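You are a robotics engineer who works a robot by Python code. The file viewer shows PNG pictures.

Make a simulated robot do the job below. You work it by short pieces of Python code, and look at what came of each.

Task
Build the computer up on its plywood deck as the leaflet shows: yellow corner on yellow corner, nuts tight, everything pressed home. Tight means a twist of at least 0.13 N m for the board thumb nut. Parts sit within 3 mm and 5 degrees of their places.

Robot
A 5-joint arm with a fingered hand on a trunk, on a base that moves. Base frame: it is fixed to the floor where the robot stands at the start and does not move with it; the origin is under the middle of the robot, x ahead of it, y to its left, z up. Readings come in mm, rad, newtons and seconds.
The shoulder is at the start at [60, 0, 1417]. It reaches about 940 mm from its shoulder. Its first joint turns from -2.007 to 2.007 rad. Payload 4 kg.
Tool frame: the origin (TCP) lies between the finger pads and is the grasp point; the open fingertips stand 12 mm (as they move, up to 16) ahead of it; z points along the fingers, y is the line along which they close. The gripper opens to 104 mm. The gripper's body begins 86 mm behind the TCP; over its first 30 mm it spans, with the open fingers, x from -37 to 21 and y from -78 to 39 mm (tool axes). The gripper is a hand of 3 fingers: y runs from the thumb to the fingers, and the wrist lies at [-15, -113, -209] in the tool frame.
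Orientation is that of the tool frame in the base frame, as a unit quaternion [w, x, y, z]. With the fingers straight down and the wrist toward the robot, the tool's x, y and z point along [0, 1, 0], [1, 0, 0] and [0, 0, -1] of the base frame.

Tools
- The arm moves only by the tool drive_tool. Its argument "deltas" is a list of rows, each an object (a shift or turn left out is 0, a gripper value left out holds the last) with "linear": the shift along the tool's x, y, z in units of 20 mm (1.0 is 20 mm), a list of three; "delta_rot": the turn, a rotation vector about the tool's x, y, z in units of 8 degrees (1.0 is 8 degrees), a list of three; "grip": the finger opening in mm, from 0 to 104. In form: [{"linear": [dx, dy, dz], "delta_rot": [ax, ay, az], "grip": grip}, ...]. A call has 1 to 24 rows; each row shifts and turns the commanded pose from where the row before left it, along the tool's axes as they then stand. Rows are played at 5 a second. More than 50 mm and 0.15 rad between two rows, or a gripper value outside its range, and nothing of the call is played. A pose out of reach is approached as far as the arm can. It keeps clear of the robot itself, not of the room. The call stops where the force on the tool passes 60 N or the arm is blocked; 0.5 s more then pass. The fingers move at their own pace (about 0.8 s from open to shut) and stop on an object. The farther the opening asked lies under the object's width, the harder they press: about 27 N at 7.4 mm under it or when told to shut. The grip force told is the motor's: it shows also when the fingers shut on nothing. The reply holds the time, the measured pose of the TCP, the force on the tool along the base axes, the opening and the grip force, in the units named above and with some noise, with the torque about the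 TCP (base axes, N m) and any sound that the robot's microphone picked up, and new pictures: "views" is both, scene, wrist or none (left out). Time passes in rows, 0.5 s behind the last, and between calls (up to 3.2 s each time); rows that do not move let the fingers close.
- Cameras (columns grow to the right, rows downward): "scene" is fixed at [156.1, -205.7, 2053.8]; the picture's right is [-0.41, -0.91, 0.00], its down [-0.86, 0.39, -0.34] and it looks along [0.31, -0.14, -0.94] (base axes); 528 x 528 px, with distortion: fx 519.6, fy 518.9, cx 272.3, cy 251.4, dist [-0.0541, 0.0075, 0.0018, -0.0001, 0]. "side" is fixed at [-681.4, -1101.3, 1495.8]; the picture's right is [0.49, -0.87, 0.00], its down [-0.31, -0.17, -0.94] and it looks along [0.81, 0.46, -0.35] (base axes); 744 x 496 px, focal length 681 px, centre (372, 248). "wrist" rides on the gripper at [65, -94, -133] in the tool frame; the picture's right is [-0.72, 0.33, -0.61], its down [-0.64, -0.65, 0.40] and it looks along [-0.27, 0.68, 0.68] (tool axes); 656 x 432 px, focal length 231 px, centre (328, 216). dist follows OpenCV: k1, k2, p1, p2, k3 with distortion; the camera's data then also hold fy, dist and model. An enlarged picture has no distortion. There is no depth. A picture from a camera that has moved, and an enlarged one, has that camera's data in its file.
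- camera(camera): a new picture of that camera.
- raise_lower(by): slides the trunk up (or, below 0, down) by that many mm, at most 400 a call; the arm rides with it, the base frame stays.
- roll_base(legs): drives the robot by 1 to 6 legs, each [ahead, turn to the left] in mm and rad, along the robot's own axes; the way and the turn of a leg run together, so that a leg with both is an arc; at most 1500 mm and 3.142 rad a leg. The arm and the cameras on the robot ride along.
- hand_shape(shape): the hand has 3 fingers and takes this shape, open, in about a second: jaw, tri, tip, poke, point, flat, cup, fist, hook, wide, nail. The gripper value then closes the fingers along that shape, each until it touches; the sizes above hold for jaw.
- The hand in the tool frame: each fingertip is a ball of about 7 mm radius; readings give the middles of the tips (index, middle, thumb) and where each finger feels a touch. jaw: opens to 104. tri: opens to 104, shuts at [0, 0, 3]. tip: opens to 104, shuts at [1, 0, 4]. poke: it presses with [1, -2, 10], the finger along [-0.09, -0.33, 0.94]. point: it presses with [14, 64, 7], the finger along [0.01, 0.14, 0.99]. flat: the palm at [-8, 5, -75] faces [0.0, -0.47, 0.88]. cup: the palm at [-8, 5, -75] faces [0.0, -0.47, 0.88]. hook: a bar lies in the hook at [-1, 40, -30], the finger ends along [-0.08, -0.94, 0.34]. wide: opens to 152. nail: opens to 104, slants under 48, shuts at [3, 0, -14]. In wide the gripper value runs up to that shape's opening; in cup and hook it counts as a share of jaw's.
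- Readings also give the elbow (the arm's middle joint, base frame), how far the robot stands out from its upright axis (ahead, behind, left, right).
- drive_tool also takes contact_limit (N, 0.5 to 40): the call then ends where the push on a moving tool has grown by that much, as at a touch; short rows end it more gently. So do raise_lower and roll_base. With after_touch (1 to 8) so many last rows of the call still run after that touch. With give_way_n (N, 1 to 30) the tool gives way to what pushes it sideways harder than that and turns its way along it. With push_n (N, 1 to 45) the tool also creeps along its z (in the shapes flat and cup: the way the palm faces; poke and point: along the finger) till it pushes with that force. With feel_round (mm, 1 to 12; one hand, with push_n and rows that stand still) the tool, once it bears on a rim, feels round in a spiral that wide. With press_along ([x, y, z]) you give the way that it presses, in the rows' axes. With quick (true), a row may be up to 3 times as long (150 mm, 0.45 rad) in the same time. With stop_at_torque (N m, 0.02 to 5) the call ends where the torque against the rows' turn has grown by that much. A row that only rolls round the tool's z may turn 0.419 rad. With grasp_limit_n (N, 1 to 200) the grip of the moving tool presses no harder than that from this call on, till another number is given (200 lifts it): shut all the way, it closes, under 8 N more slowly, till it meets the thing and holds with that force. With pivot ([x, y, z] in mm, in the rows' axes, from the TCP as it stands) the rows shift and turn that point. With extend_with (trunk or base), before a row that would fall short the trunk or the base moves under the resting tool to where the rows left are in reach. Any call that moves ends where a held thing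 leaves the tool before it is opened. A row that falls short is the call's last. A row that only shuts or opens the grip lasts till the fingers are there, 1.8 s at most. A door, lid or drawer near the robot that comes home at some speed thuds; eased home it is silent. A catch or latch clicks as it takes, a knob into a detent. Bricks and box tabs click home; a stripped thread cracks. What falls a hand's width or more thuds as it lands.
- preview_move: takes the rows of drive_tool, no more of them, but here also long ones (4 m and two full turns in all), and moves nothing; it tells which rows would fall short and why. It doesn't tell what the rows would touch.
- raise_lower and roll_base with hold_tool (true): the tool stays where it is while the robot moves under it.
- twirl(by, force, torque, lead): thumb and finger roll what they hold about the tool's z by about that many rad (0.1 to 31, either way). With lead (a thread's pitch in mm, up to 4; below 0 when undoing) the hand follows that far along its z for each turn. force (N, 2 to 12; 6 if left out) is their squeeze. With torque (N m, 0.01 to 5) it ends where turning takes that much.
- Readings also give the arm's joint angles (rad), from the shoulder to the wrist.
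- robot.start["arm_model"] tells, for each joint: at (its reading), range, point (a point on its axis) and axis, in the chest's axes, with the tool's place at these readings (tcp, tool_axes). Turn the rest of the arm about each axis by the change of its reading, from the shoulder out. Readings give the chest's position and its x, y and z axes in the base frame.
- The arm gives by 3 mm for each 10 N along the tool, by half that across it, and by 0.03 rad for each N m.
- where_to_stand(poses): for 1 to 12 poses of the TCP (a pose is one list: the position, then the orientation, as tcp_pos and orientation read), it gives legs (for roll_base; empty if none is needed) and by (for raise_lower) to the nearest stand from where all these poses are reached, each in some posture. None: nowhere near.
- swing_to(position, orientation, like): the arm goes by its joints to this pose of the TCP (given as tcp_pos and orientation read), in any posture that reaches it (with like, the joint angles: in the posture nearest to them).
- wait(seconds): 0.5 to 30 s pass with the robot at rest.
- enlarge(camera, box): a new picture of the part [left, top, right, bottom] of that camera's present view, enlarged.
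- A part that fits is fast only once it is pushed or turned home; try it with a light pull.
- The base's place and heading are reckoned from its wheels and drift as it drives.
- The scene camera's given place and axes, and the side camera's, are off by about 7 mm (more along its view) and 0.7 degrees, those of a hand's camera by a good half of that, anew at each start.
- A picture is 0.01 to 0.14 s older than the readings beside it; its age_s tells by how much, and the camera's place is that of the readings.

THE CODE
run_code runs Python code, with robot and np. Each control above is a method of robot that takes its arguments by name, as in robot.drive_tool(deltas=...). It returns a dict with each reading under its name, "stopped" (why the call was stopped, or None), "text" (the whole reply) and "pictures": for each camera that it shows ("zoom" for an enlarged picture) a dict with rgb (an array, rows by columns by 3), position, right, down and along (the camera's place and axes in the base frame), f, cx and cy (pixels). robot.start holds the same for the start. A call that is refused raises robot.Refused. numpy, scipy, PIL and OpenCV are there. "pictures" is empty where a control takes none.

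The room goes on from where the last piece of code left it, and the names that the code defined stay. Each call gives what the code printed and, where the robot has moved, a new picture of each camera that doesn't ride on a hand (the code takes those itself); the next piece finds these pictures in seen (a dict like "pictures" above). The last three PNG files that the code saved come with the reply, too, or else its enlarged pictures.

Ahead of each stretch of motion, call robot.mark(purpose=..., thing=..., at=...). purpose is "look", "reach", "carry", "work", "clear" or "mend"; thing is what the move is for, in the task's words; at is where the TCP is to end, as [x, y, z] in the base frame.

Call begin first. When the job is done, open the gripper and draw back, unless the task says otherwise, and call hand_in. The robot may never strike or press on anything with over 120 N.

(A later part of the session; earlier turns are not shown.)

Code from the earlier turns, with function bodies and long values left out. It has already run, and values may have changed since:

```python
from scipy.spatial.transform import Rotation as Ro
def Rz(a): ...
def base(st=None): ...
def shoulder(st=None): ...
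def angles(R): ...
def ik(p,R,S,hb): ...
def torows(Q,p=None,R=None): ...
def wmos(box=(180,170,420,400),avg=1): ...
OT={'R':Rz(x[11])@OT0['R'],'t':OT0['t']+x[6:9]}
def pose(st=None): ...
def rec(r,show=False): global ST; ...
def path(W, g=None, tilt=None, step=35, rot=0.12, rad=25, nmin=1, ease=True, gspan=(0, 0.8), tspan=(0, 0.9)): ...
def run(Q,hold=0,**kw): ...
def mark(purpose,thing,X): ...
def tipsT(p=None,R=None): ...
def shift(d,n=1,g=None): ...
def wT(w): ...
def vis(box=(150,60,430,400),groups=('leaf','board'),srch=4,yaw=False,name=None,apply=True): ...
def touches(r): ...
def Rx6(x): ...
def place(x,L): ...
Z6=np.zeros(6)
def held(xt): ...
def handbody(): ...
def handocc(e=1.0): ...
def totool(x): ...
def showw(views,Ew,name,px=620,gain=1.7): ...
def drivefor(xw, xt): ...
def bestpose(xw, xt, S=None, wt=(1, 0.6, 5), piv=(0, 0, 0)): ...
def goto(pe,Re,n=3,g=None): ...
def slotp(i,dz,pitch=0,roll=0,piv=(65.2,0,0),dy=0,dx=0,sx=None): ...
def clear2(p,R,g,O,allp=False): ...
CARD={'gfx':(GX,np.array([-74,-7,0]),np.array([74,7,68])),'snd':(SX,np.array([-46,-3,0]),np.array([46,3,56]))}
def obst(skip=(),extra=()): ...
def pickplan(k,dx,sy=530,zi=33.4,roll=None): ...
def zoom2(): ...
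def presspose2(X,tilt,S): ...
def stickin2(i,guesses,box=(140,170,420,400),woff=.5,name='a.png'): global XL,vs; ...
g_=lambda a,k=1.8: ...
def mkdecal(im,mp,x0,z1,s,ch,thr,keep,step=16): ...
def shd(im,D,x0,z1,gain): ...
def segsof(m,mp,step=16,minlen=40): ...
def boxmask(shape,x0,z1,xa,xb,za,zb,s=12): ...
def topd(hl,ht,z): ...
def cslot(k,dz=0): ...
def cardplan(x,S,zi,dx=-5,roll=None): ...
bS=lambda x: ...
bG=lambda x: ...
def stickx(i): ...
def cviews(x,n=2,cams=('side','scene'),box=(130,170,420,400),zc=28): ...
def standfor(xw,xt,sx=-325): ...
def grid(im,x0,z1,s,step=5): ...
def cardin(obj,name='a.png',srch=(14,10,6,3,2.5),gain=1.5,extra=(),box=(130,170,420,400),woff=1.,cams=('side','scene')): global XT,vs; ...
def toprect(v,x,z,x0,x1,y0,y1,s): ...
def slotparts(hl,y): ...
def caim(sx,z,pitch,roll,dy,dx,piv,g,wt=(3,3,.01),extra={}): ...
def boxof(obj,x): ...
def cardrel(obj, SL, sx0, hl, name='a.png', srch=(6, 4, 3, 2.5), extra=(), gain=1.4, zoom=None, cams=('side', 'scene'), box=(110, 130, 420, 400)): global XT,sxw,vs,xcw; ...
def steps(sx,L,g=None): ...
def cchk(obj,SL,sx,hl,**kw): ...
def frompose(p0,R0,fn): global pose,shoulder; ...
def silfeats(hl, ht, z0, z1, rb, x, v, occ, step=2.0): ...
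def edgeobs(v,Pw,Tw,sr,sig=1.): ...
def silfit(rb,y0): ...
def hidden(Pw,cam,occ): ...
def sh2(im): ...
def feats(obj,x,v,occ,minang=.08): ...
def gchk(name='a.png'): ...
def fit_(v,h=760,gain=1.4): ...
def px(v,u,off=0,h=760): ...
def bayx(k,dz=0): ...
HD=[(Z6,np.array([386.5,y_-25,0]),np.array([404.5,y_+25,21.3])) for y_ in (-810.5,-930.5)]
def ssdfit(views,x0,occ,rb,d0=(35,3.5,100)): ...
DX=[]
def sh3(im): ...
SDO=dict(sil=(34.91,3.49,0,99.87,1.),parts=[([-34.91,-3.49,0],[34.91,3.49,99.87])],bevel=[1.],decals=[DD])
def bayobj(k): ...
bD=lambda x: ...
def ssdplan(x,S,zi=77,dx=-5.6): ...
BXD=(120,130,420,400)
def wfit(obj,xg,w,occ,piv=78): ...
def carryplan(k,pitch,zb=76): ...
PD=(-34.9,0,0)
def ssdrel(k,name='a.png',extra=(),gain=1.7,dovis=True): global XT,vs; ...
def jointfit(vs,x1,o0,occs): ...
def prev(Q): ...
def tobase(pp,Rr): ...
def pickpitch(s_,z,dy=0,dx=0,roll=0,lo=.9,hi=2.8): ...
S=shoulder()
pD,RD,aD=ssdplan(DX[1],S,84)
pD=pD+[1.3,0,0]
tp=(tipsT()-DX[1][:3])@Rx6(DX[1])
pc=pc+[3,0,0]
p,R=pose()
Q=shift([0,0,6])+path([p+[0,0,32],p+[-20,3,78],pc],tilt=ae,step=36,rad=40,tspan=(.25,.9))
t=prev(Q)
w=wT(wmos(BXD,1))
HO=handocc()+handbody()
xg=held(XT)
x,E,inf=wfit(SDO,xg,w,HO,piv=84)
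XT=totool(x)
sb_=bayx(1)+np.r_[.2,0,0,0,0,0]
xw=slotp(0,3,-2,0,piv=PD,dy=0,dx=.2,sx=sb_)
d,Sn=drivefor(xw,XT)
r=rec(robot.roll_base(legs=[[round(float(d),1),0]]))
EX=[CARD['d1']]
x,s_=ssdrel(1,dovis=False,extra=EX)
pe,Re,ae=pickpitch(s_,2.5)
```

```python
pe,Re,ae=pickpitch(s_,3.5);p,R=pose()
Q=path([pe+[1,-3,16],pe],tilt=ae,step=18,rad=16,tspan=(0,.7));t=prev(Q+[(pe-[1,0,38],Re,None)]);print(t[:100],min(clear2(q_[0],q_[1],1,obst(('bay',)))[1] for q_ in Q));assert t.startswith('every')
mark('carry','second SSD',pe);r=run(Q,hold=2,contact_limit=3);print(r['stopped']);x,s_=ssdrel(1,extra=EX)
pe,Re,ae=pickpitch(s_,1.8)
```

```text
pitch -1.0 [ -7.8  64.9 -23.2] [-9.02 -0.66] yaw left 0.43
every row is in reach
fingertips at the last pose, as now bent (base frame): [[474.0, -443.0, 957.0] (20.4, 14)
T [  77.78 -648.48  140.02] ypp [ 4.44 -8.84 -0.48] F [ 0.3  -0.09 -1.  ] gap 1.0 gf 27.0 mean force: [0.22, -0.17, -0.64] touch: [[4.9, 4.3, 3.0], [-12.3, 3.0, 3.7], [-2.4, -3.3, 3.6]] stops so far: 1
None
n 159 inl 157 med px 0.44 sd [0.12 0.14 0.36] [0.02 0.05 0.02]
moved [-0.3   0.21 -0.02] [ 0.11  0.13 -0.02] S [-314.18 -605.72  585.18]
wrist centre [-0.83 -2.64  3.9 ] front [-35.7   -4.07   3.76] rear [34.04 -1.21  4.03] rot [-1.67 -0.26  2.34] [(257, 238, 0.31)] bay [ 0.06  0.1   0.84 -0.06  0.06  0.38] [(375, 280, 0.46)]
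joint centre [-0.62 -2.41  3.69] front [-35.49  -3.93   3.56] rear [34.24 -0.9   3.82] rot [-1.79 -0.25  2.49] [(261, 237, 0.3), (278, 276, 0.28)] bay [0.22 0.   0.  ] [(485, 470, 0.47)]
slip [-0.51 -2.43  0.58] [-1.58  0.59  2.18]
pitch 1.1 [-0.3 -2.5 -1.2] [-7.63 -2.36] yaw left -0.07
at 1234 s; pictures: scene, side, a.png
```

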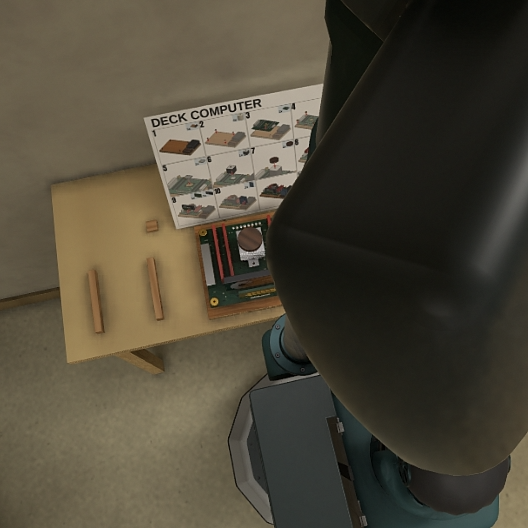

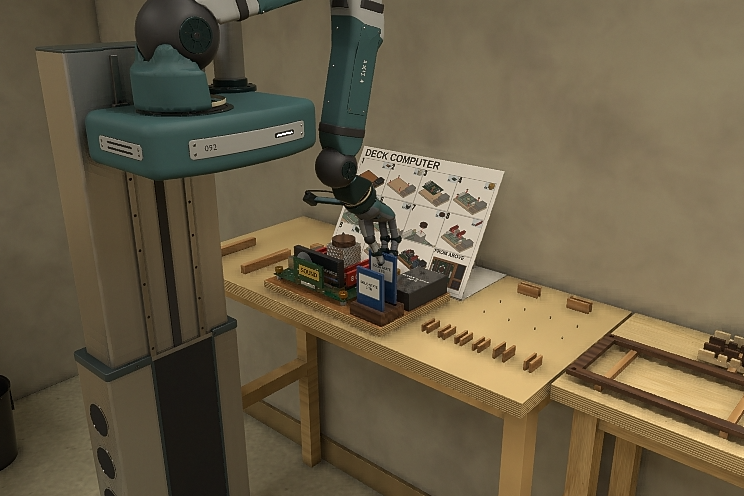

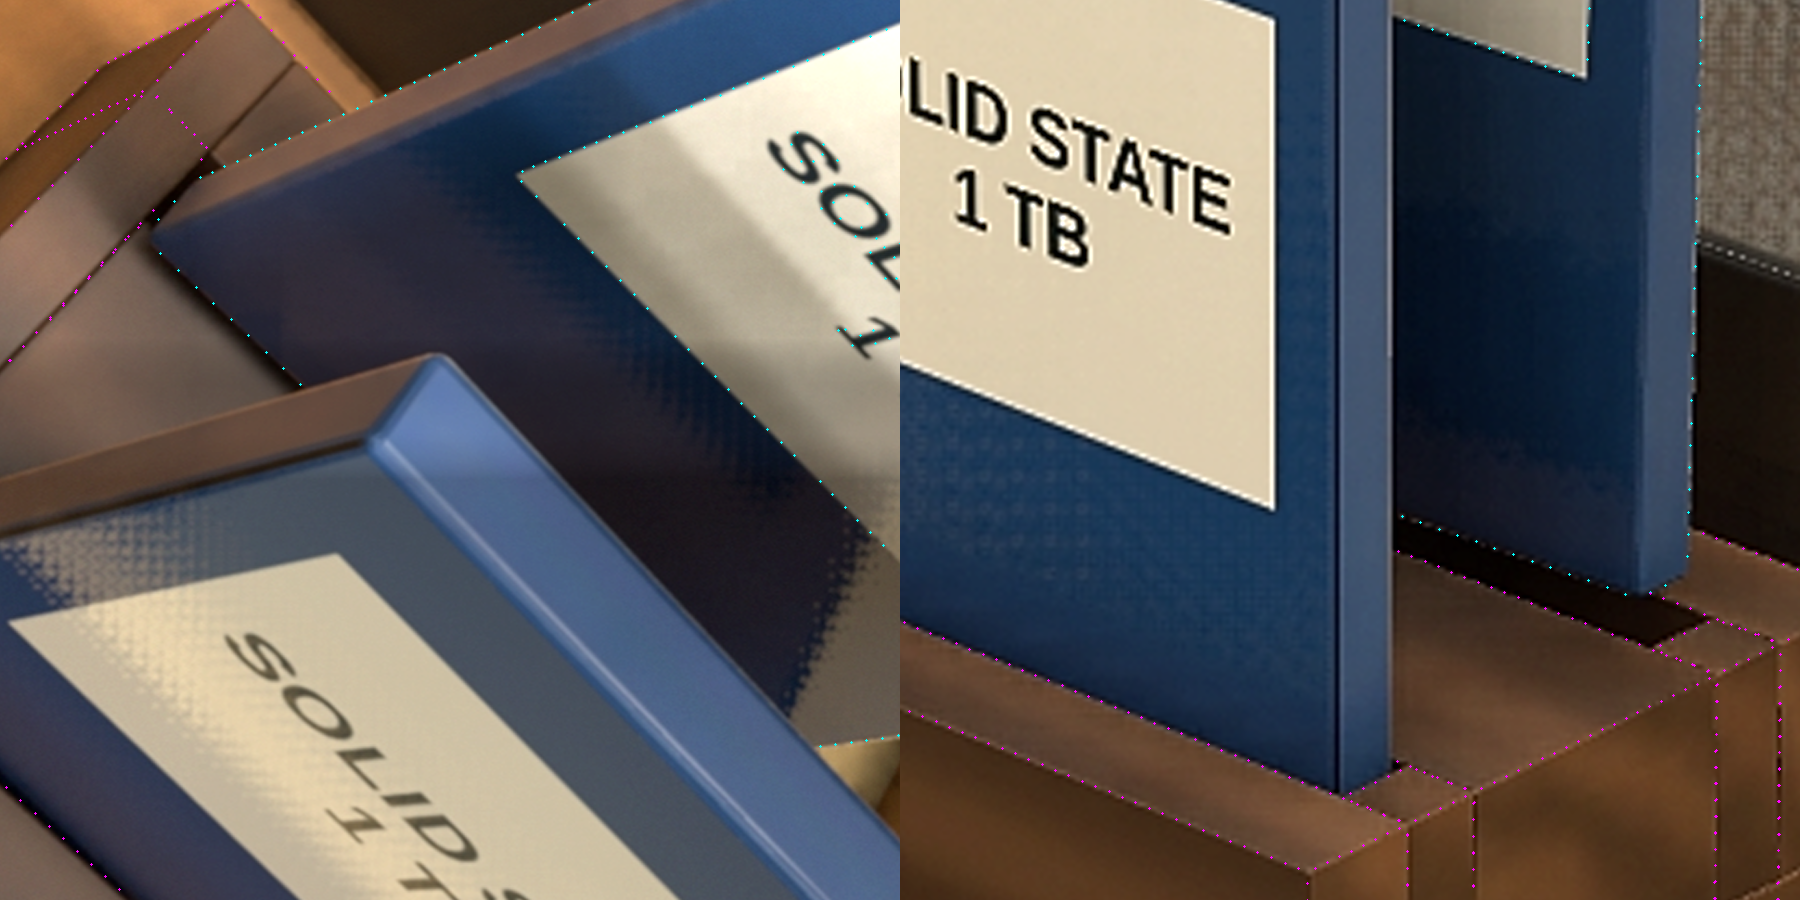

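```python
r=run(goto(pe,Re,3),hold=2,contact_limit=3);print(r['stopped']);x,s_=ssdrel(1,extra=EX)
pe,Re,ae=pickpitch(s_,1.)
```

```text
T [  76.18 -650.67  138.61] ypp [ 2.2  -7.81 -2.31] F [-0.12  0.4   0.3 ] gap 1.2 gf 26.8 mean force: [-0.02, 0.07, -0.13] touch: [[3.7, 3.7, 3.4], [-11.9, 3.0, 4.4], [-2.2, -3.8, 3.0]] stops so far: 1
None
n 162 inl 162 med px 0.43 sd [0.11 0.14 0.35] [0.02 0.05 0.02]
moved [ 1.26 -0.31  0.59] [ 0.09 -0.   -0.05] S [-312.83 -606.04  585.76]
wrist centre [0.4  0.17 3.94] front [-34.49   0.24   4.25] rear [35.3   0.09  3.64] rot [ 0.04  0.51 -0.12] [(257, 229, 0.31)] bay [-0.11  0.01  0.16  0.37 -0.08  0.35] [(397, 282, 0.56)]
joint centre [0.62 0.39 2.85] front [-34.27   0.51   3.32] rear [35.52  0.26  2.38] rot [-0.01  0.77 -0.2 ] [(255, 211, 0.48), (276, 265, 0.3)] bay [ 0.21 -0.02  0.  ] [(484, 469, 0.49)]
slip [ 0.47 -0.02 -0.68] [ 0.04 -0.14 -0.49]
pitch 0.9 [-0.1  0.6 -1.3] [-7.69 -2.32] yaw left -0.39
at 1235 s; pictures: scene, side, a.png
```

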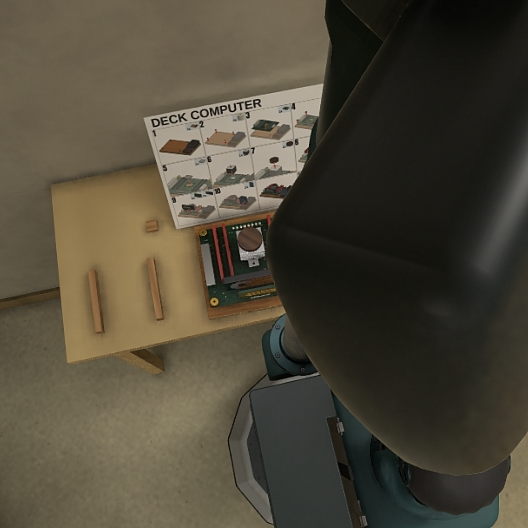

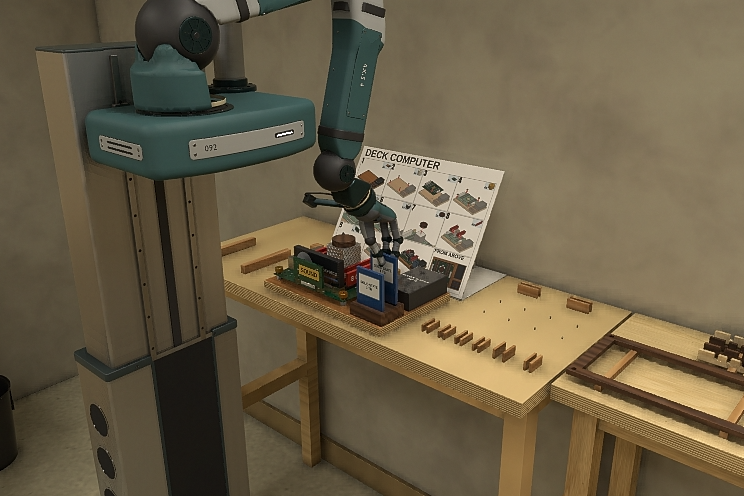

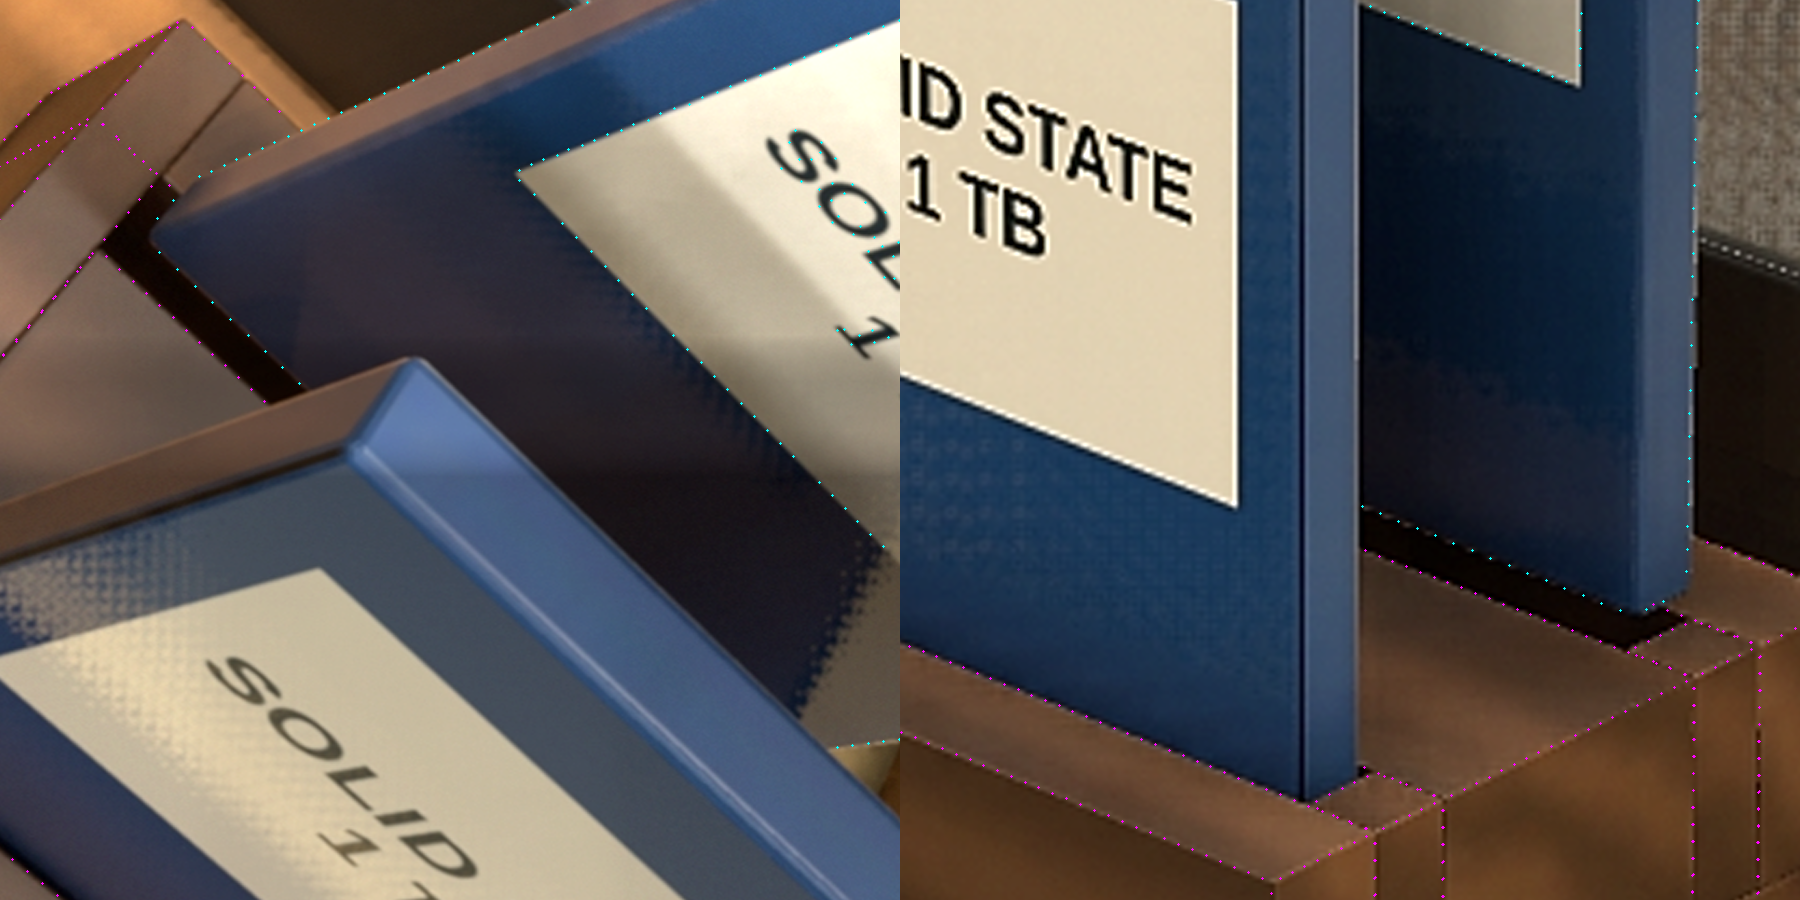

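```python
mark('work','second SSD',pose()[0]-[0,0,24.6])
r=run(steps(sb_,[[-.7,-.4,-1.],[-.15,-.1,-1.5],[0,0,-2],[0,0,-3]]),hold=2,contact_limit=4);print(r['stopped']);x,s_=ssdrel(1,extra=EX)
```

```text
T [  78.09 -651.14  136.52] ypp [ 2.29 -7.91 -2.41] F [0.55 1.13 2.  ] gap 0.3 gf 26.8 touch: [[4.2, 3.9, 1.6], [-11.7, 4.6, 7.2], [-1.9, -3.2, 1.9]] stops so far: 1 stopped in row 5: the force on the tool changed by as much as was asked; the commanded pose now lies on the row's line, as far along as the tool got
stopped in row 5: the force on the tool changed by as much as was asked; the commanded pose now lies on the row's line, as far along as the tool got
n 160 inl 160 med px 0.44 sd [0.11 0.15 0.35] [0.02 0.05 0.02]
moved [-0.3   0.42 -0.13] [ 0.12  0.04 -0.05] S [-313.35 -605.5   585.53]
wrist centre [-0.25 -6.7   1.33] front [-34.84 -11.21   2.16] rear [34.35 -2.19  0.5 ] rot [-4.58  1.07  7.48] [(255, 233, 0.34)] bay [-0.06  0.05  0.57 -0.11  0.14  0.41] [(396, 276, 0.55)]
joint centre [ 0.03 -6.51  0.84] front [-34.56 -11.09   1.7 ] rear [34.61 -1.93 -0.02] rot [-4.81  1.1   7.6 ] [(258, 234, 0.48), (273, 271, 0.11)] bay [0.22 0.01 0.  ] [(476, 464, 0.5)]
slip [-0.5  -7.36  1.2 ] [-4.95  0.42  7.68]
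at 1236 s; pictures: scene, side, a.png
```

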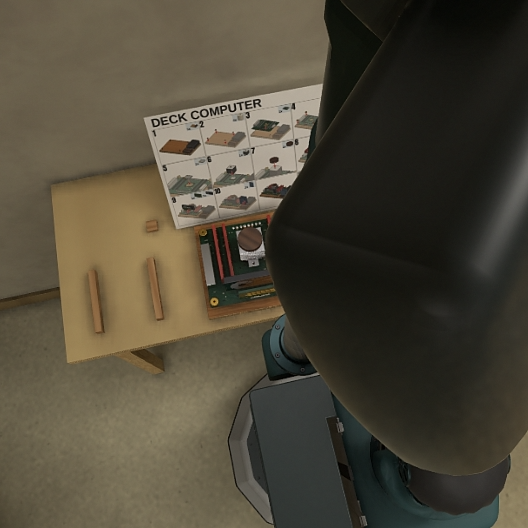

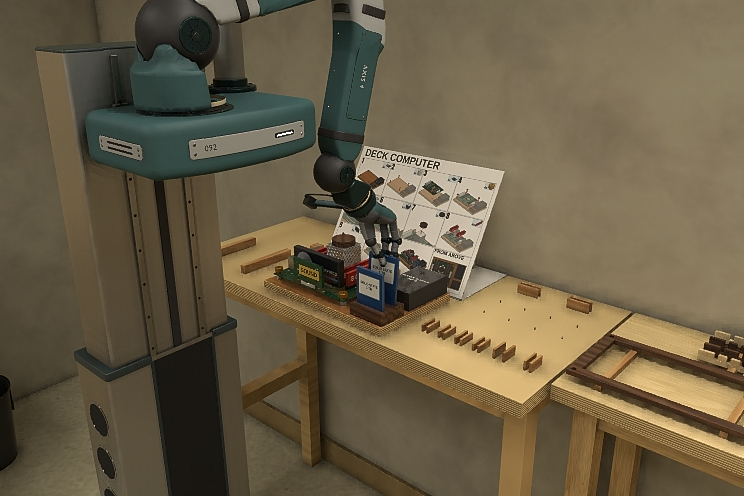

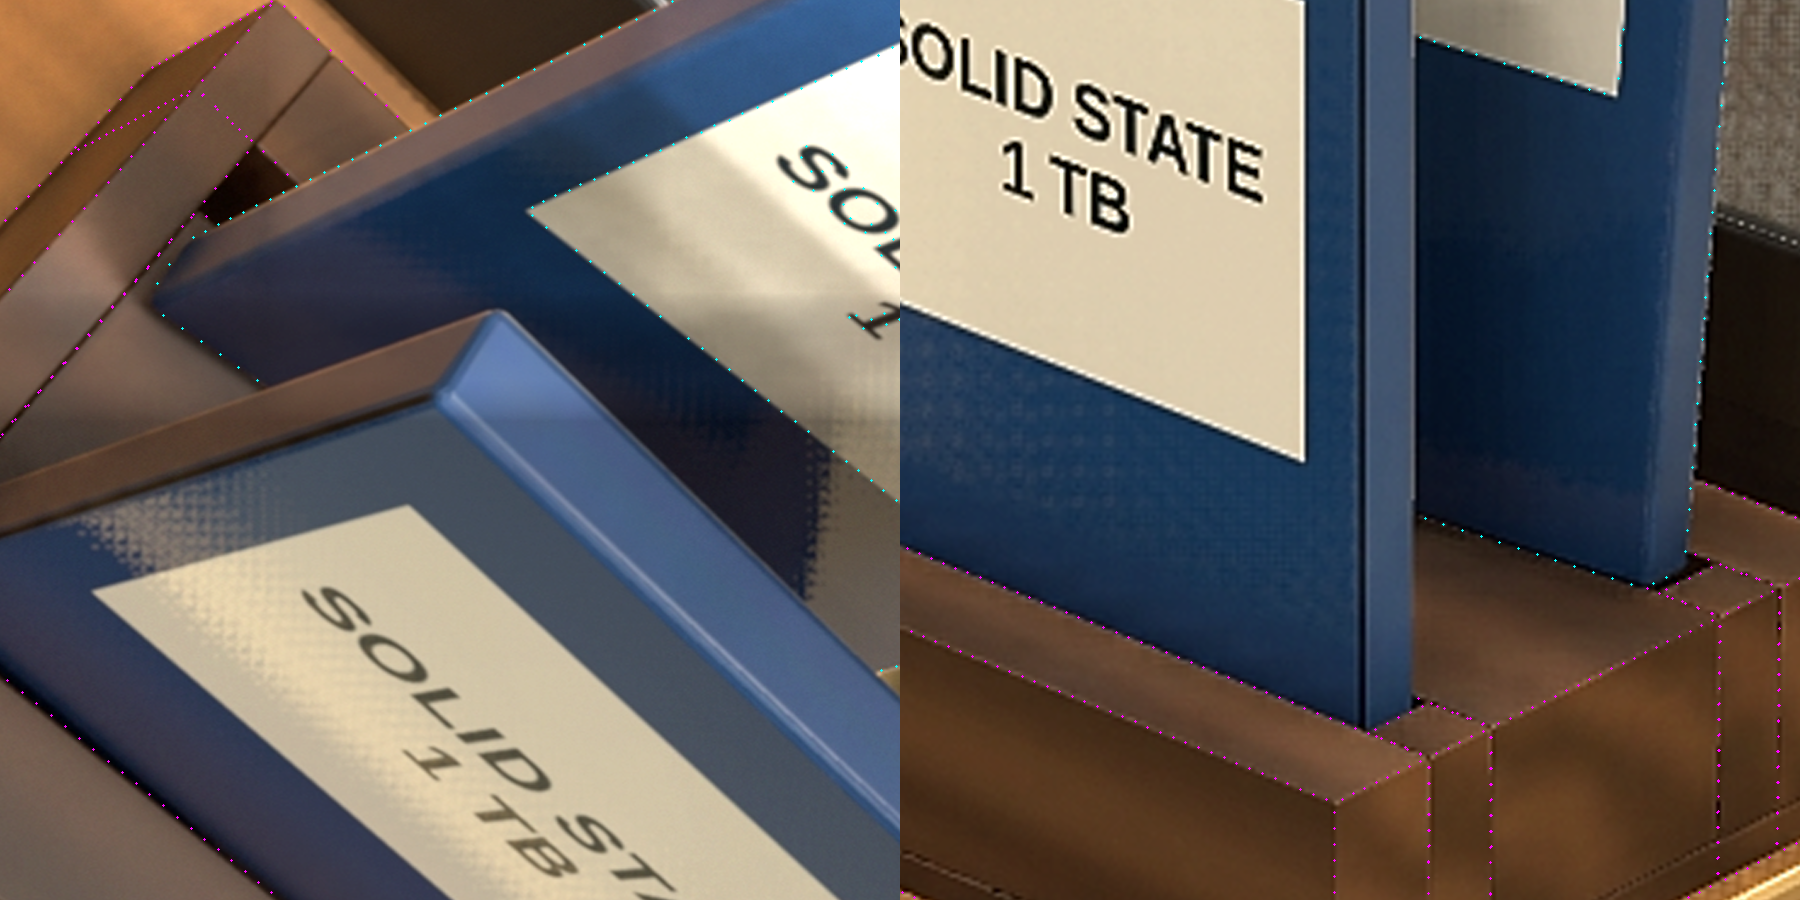

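```python
mark('mend','second SSD',pose()[0]+[0,0,3])
r=run(steps(sb_,[[0,0,2],[0,0,2.5]]),hold=2);print(r['stopped']);x,s_=ssdrel(1,extra=EX)
pe,Re,ae=pickpitch(s_,1.5,hi=5,roll=-.5)
```

```text
T [  78.08 -650.28  140.76] ypp [ 2.26 -7.83 -2.42] F [ 0.41 -0.28 -0.7 ] gap 0.0 gf 26.8 mean force: [-0.16, 0.01, -0.48] touch: [[4.9, 4.5, 1.8], [-15.2, 3.7, 7.0], [-1.1, -3.2, 1.7]] stops so far: 1
None
n 162 inl 162 med px 0.41 sd [0.12 0.13 0.35] [0.02 0.05 0.02]
moved [-0.18 -0.52 -0.32] [ 0.1   0.11 -0.05] S [-313.21 -606.13  585.3 ]
wrist centre [  1.64 -10.12   5.53] front [-33.17 -12.62   5.64] rear [36.45 -7.62  5.42] rot [-6.87 -0.07  4.11] [(273, 244, 0.31)] bay [ 0.05  0.08  0.73 -0.08  0.12  0.42] [(394, 288, 0.49)]
joint centre [ 2.04 -9.8   5.06] front [-32.77 -12.35   5.16] rear [36.84 -7.25  4.96] rot [-7.03 -0.09  4.19] [(276, 243, 0.39), (283, 283, 0.12)] bay [ 0.21 -0.01  0.  ] [(476, 453, 0.49)]
slip [ 2.02 -3.31  0.33] [-2.27 -0.98 -3.45]
pitch 2.5 [-0.1 -2.1 -1.5] [-5.43 -8.92] yaw left -0.02
at 1237 s; pictures: scene, side, a.png
```

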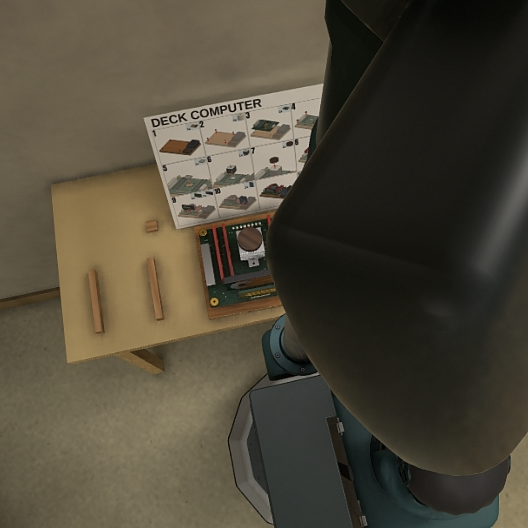

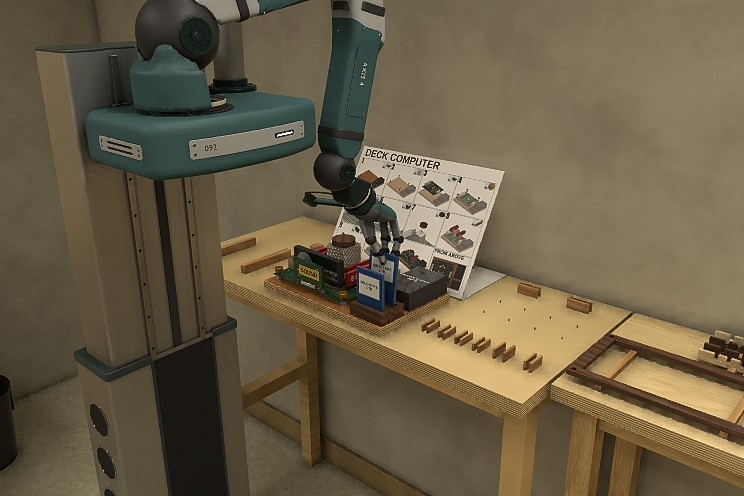

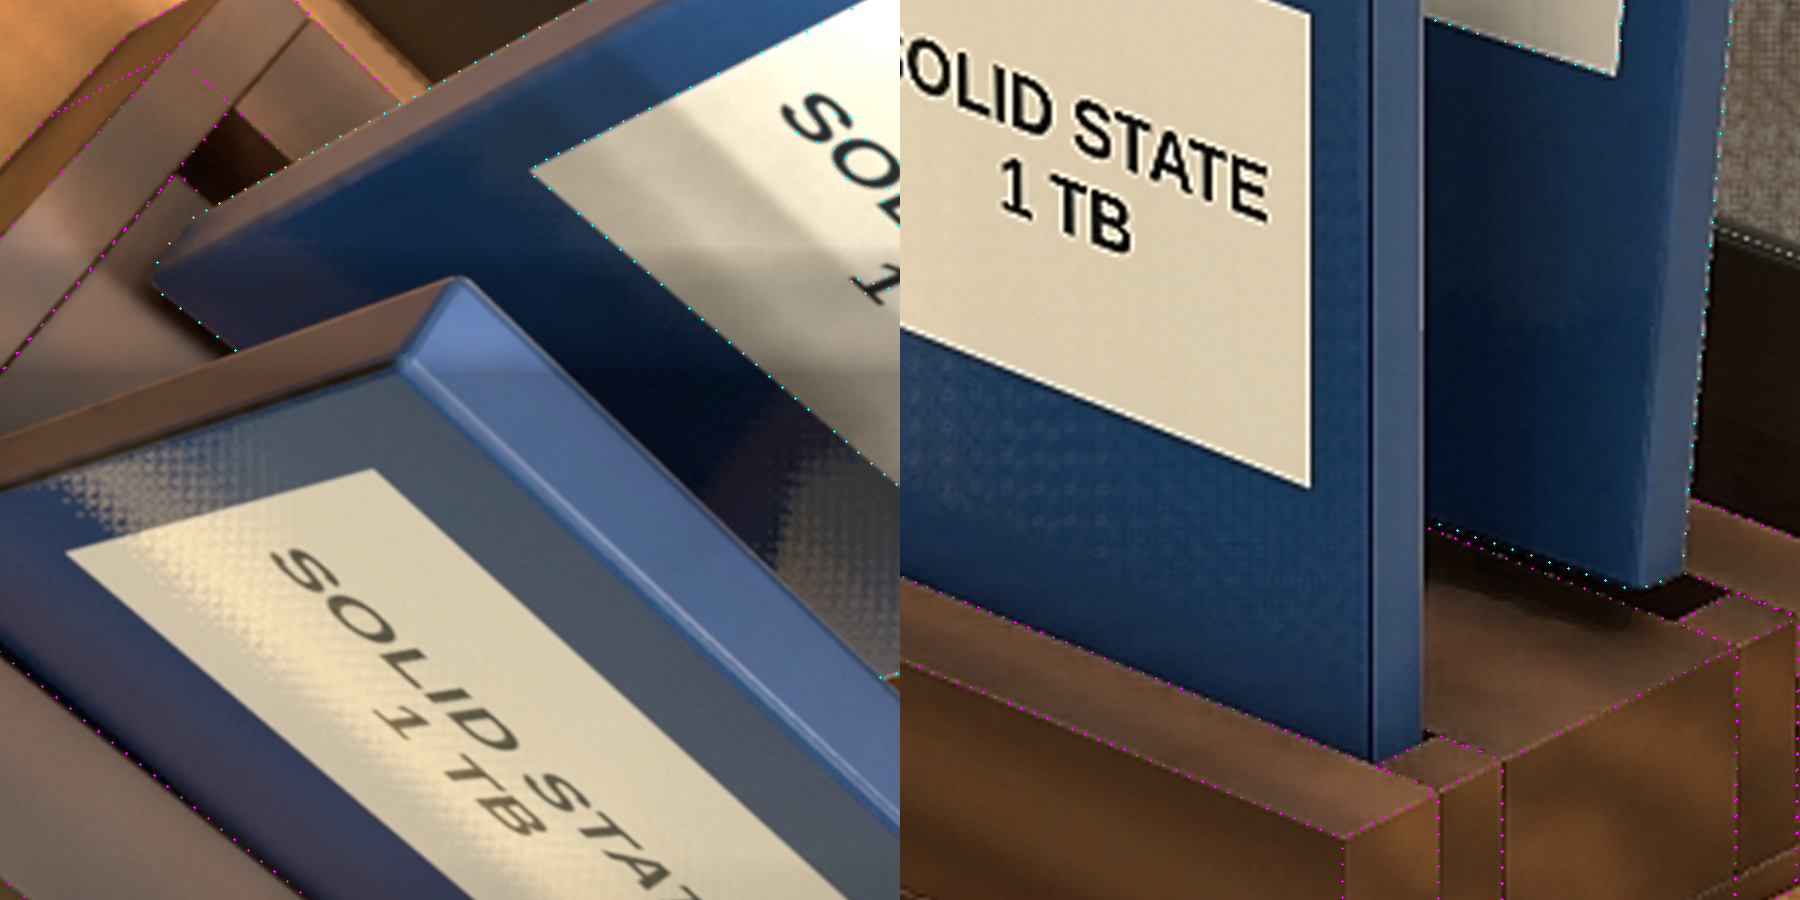

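```python
pe,Re,ae=pickpitch(s_,2.,hi=4.5,roll=-3.5)
Q=goto(pe,Re,4,g=0);t=prev(Q);print(t[:60],clear2(pe-[5,0,26],Re,4,obst(('bay',)),True));assert t.startswith('every')
r=run(Q,hold=2,grasp_limit_n=16);print(r['stopped']);x,s_=ssdrel(1,extra=EX)
pe,Re,ae=pickpitch(s_,1.,hi=4.5,roll=-3.5)
```

```text
pitch 2.7 [ 4.4 -2.5 -1. ] [-5.26 -5.92] yaw left 0.05
every row is in reach
fingertips at the last pose, as now be [('d1', (3.7, 43)), ('psu', (43.1, 0)), ('deck', (79.8, 14))]
T [  81.95 -653.25  139.67] ypp [-1.91 -5.39 -6.17] F [-0.22  0.39 -0.3 ] gap 0.8 gf 16.0 mean force: [-0.04, -0.47, -0.47] touch: [[7.4, 2.0, 1.5], [-11.5, 4.0, 3.5], [-1.6, -4.7, 2.2]] stops so far: 1
None
n 161 inl 161 med px 0.45 sd [0.12 0.17 0.35] [0.02 0.05 0.02]
moved [-0.43  0.13  0.05] [0.06 0.09 0.  ] S [-313.75 -606.    585.35]
wrist centre [-0.99  3.    3.98] front [-35.69  -0.33   5.66] rear [33.71  6.34  2.3 ] rot [0.12 2.78 5.48] [(266, 241, 0.31)] bay [0.09 0.11 0.33 0.02 0.23 0.32] [(398, 267, 0.66)]
joint centre [-0.7   3.21  3.37] front [-35.39  -0.16   5.1 ] rear [34.    6.57  1.64] rot [-0.06  2.84  5.54] [(267, 238, 0.33), (290, 285, 0.27)] bay [ 0.21 -0.03  0.  ] [(475, 460, 0.3)]
slip [-0.59  3.74 -0.93] [3.08 0.12 5.25]
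pitch 4.5 [-0.2 -3.2  0.1] [-3.88 -2.69] yaw left 3.28
at 1239 s; pictures: scene, side, a.png
```

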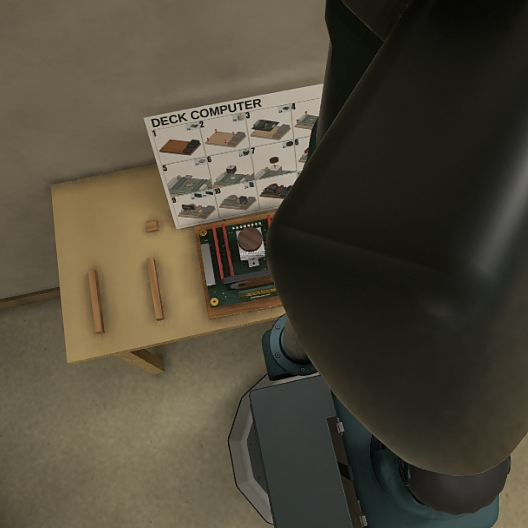

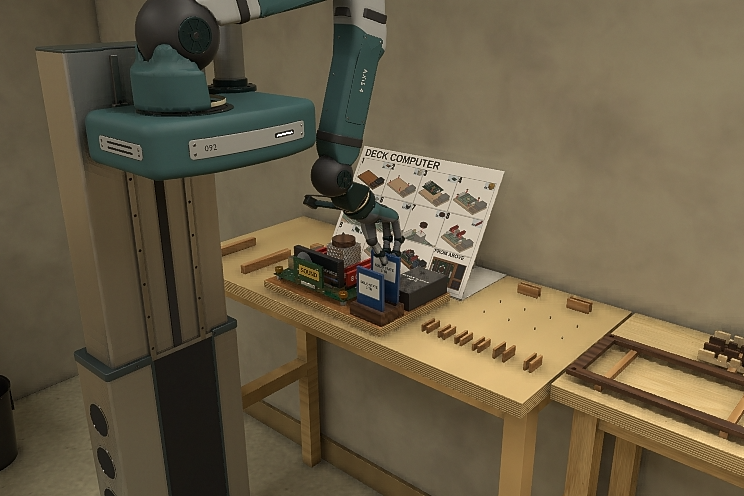

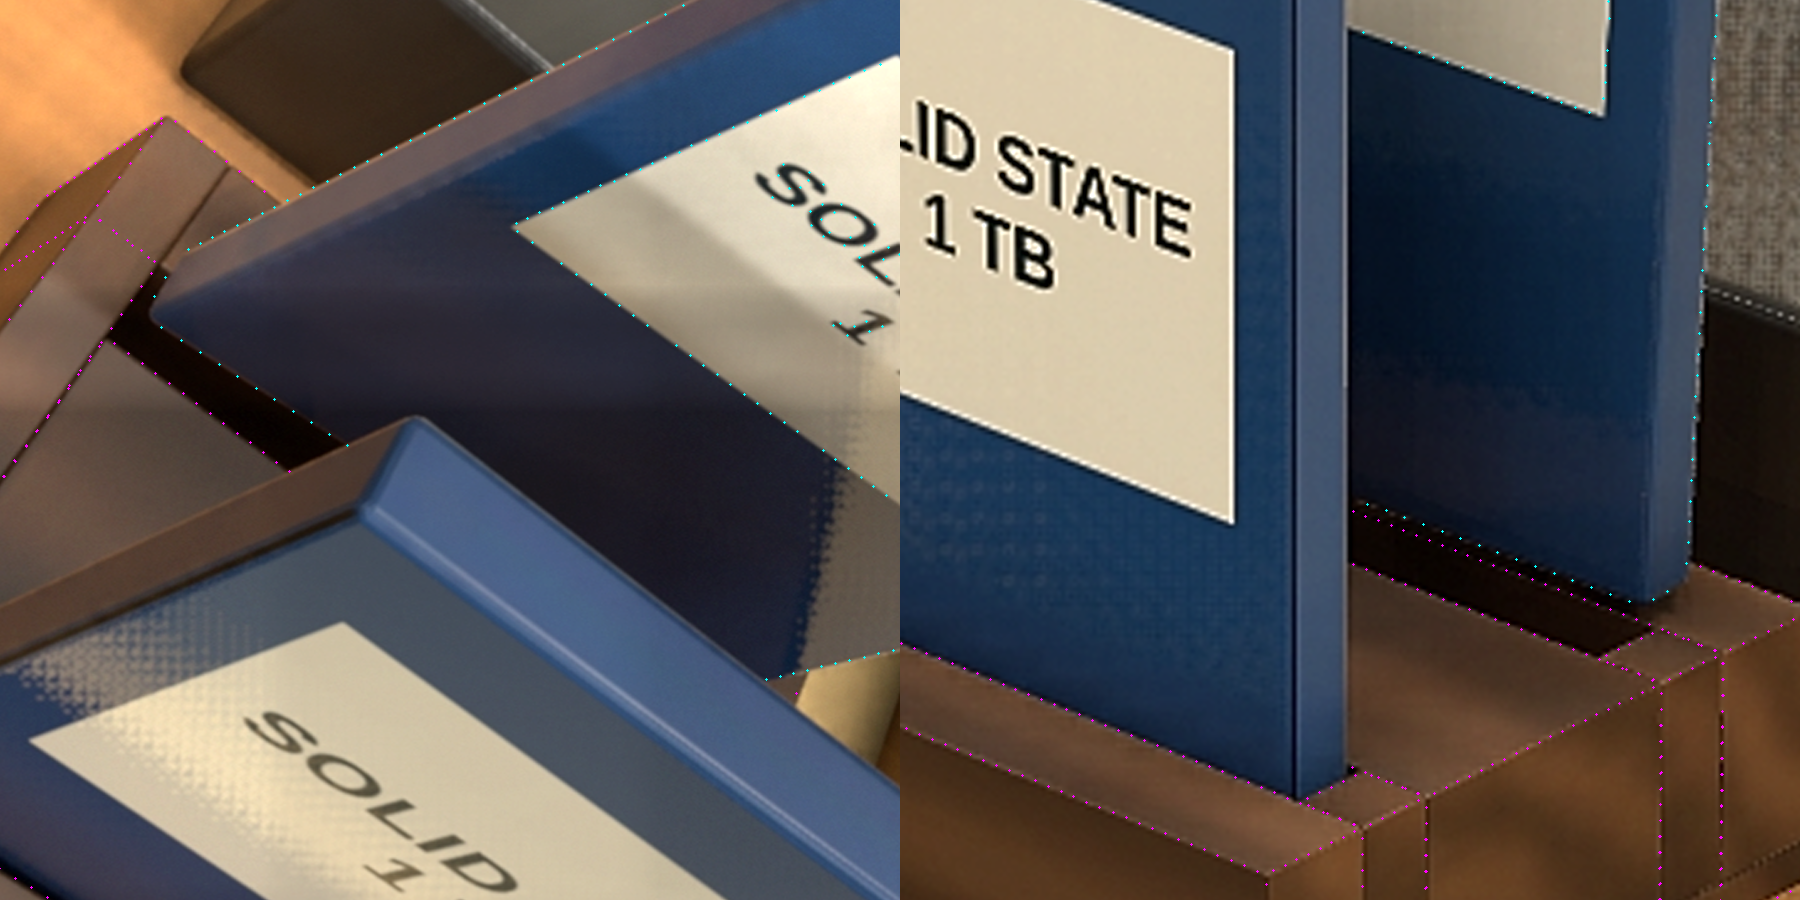

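```python
import inspect
x,s_=ssdrel(1,extra=EX)
print(x)
```

```text
n 161 inl 161 med px 0.43 sd [0.12 0.17 0.35] [0.02 0.05 0.02]
moved [-0.  0.  0.] [0.06 0.09 0.  ] S [-313.75 -606.    585.35]
wrist centre [-0.97  3.04  3.82] front [-35.67  -0.31   5.53] rear [33.73  6.38  2.11] rot [0.14 2.82 5.5 ] [(265, 243, 0.32)] bay [ 0.05  0.14  0.51 -0.04  0.18  0.32] [(403, 266, 0.59)]
joint centre [-0.68  3.25  3.34] front [-35.38  -0.13   5.06] rear [34.01  6.64  1.62] rot [-0.02  2.83  5.56] [(268, 239, 0.32), (290, 289, 0.12)] bay [ 0.22 -0.02  0.  ] [(473, 456, 0.49)]
slip [-0.02  0.01  0.15] [ 0.03 -0.01  0.03]
[  80.72 -649.49   51.86    3.88    3.82 -150.06]
at 1239 s; pictures: a.png
```

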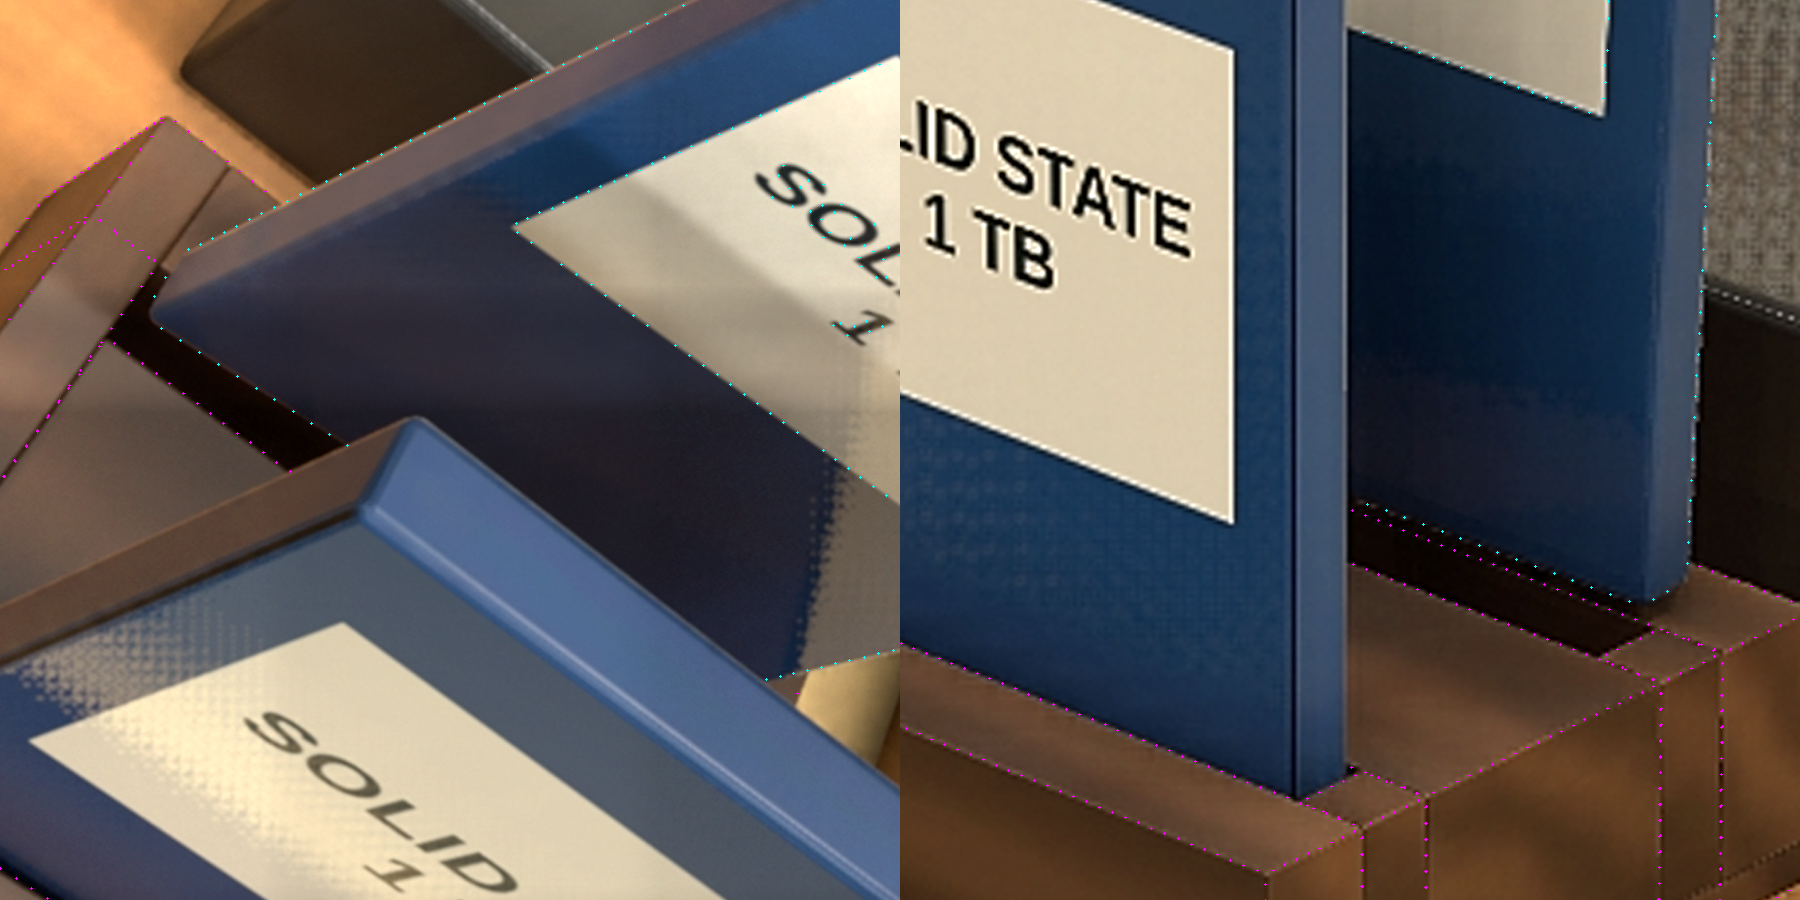

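```python
print(np.degrees(Ro.from_matrix(XT[1]).as_rotvec()).round(2),XT[0].round(2),XT[1].round(3))
print(np.degrees(angles(pose()[1])).round(2))
for roll in (-3,0,3):
    for pt_ in (3,5,7,9):
        piv=(34.9,0,0);pe,Re,ae,er=bestpose(slotp(0,2,pt_,roll,piv=piv,dx=-.5,sx=s_),XT,wt=(3,3,.01),piv=piv)
        print(roll,pt_,(pe-pose()[0]).round(1),np.degrees(ae).round(2),'yaw left',er.round(2),'drive',np.round(drivefor(slotp(0,2,pt_,roll,piv=piv,dx=-.5,sx=s_),XT)[0],1))
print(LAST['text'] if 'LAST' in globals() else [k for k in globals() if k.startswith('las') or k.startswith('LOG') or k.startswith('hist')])
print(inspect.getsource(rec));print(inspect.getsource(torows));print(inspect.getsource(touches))
```

```text
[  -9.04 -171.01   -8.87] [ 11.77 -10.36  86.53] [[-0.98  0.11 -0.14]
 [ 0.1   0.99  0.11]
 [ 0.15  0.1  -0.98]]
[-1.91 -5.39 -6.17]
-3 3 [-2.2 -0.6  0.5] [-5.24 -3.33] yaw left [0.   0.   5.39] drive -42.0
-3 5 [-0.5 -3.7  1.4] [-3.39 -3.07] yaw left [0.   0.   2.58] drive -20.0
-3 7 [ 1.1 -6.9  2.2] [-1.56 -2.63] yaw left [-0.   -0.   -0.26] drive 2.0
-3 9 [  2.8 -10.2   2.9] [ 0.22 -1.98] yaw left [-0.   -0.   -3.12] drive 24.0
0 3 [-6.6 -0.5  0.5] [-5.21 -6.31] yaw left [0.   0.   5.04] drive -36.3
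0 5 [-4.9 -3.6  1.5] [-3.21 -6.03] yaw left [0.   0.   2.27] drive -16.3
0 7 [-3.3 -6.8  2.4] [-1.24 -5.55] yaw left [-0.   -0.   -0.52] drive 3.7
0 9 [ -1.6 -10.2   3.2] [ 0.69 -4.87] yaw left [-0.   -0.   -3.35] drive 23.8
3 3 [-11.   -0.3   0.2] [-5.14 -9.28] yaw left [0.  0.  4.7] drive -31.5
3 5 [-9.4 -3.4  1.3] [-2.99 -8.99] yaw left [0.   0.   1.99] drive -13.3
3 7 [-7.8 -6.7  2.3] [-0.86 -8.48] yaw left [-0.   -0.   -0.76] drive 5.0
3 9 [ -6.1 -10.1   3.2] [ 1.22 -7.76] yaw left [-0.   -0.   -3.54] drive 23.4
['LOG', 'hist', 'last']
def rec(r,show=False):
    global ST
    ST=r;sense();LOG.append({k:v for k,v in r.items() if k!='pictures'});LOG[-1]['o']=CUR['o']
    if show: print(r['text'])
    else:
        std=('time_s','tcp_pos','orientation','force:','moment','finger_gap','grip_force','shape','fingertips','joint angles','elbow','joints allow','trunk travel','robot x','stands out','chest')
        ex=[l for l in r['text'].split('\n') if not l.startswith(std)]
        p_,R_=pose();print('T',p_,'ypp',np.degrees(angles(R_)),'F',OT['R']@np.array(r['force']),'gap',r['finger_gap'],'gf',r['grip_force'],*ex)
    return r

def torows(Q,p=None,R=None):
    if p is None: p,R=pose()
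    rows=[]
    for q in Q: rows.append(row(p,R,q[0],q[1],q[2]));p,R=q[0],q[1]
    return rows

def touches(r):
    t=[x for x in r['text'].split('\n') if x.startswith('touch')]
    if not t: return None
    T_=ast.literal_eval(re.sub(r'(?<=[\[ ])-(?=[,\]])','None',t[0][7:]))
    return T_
at 1239 s; pictures: none, as the robot has not moved
```

```python
def cornerpose(s_,z,roll=0,lo=-7.2,hi=7.2):
    out=[]
    for pt_ in np.arange(lo,hi+.01,.2):
        if abs(pt_)<.9: continue
        sg=np.sign(pt_);piv=(34.9*sg,0,0);dx=-sg*(.2+.11*abs(pt_))
        pe,Re,ae,er=bestpose(slotp(0,z,pt_,roll,piv=piv,dx=dx,sx=s_),XT,wt=(3,3,.01),piv=piv);out.append((abs(er[2])+.1*abs(abs(pt_)-2),pt_,pe,Re,ae,er,dx))
    b=min(out,key=lambda a:a[0]);print('pitch',round(b[1],1),(b[2]-pose()[0]).round(1),np.degrees(b[4]).round(2),'yaw left',b[5][2].round(2));return b
def slotrel(x,s_):
    R=Rx6(s_);L=(place(x,[-34.9,0,0])-s_[:3])@R;Rr=(place(x,[34.9,0,0])-s_[:3])@R
    return L,Rr,np.degrees(Ro.from_matrix(R.T@Rx6(x)).as_rotvec())
b=cornerpose(s_,1.8,lo=4)
mark('carry','second SSD',b[2])
Q=goto(b[2],b[3],3);print(prev(Q)[:100])
r=run(Q,hold=2,contact_limit=4)
x,s_=ssdrel(1,extra=EX);print(*[a.round(2) for a in slotrel(x,s_)])
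```

```text
pitch 6.6 [-3.7 -5.7  2. ] [-1.63 -5.67] yaw left 0.1
every row is in reach
fingertips at the last pose, as now bent (base frame): [[474.0, -451.0, 999.0]
T [  78.44 -658.67  141.51] ypp [-7.79 -1.49 -5.64] F [ 0.41 -0.18 -0.1 ] gap 0.7 gf 16.2 mean force: [-0.23, -0.3, -0.45] touch: [[5.7, 3.1, 3.2], [-9.2, 3.3, 3.0], [0.8, -4.6, 2.9]] stops so far: 1
n 154 inl 153 med px 0.41 sd [0.13 0.15 0.33] [0.02 0.05 0.02]
moved [ 0.04 -0.06  0.44] [ 0.08  0.08 -0.04] S [-313.65 -606.02  585.79]
wrist centre [1.85 2.13 7.02] front [-32.86   4.18  10.04] rear [36.56  0.09  4.  ] rot [ 0.81  4.94 -3.39] [(135, 100, 0.48)] bay [-0.08  0.07  0.53  0.37 -0.05  0.33] [(409, 282, 0.69)]
joint centre [2.29 2.82 5.96] front [-32.4    5.1    9.02] rear [36.98  0.54  2.91] rot [ 1.11  4.98 -3.8 ] [(143, 103, 0.4), (191, 99, 1.14)] bay [ 0.2  -0.04  0.  ] [(478, 465, 0.49)]
slip [ 3.41  2.16 -0.05] [ 1.34 -1.76 -3.8 ]
[-32.4    5.1    9.02] [36.98  0.54  2.91] [ 1.11  4.98 -3.8 ]
at 1240 s; pictures: scene, side, a.png
```

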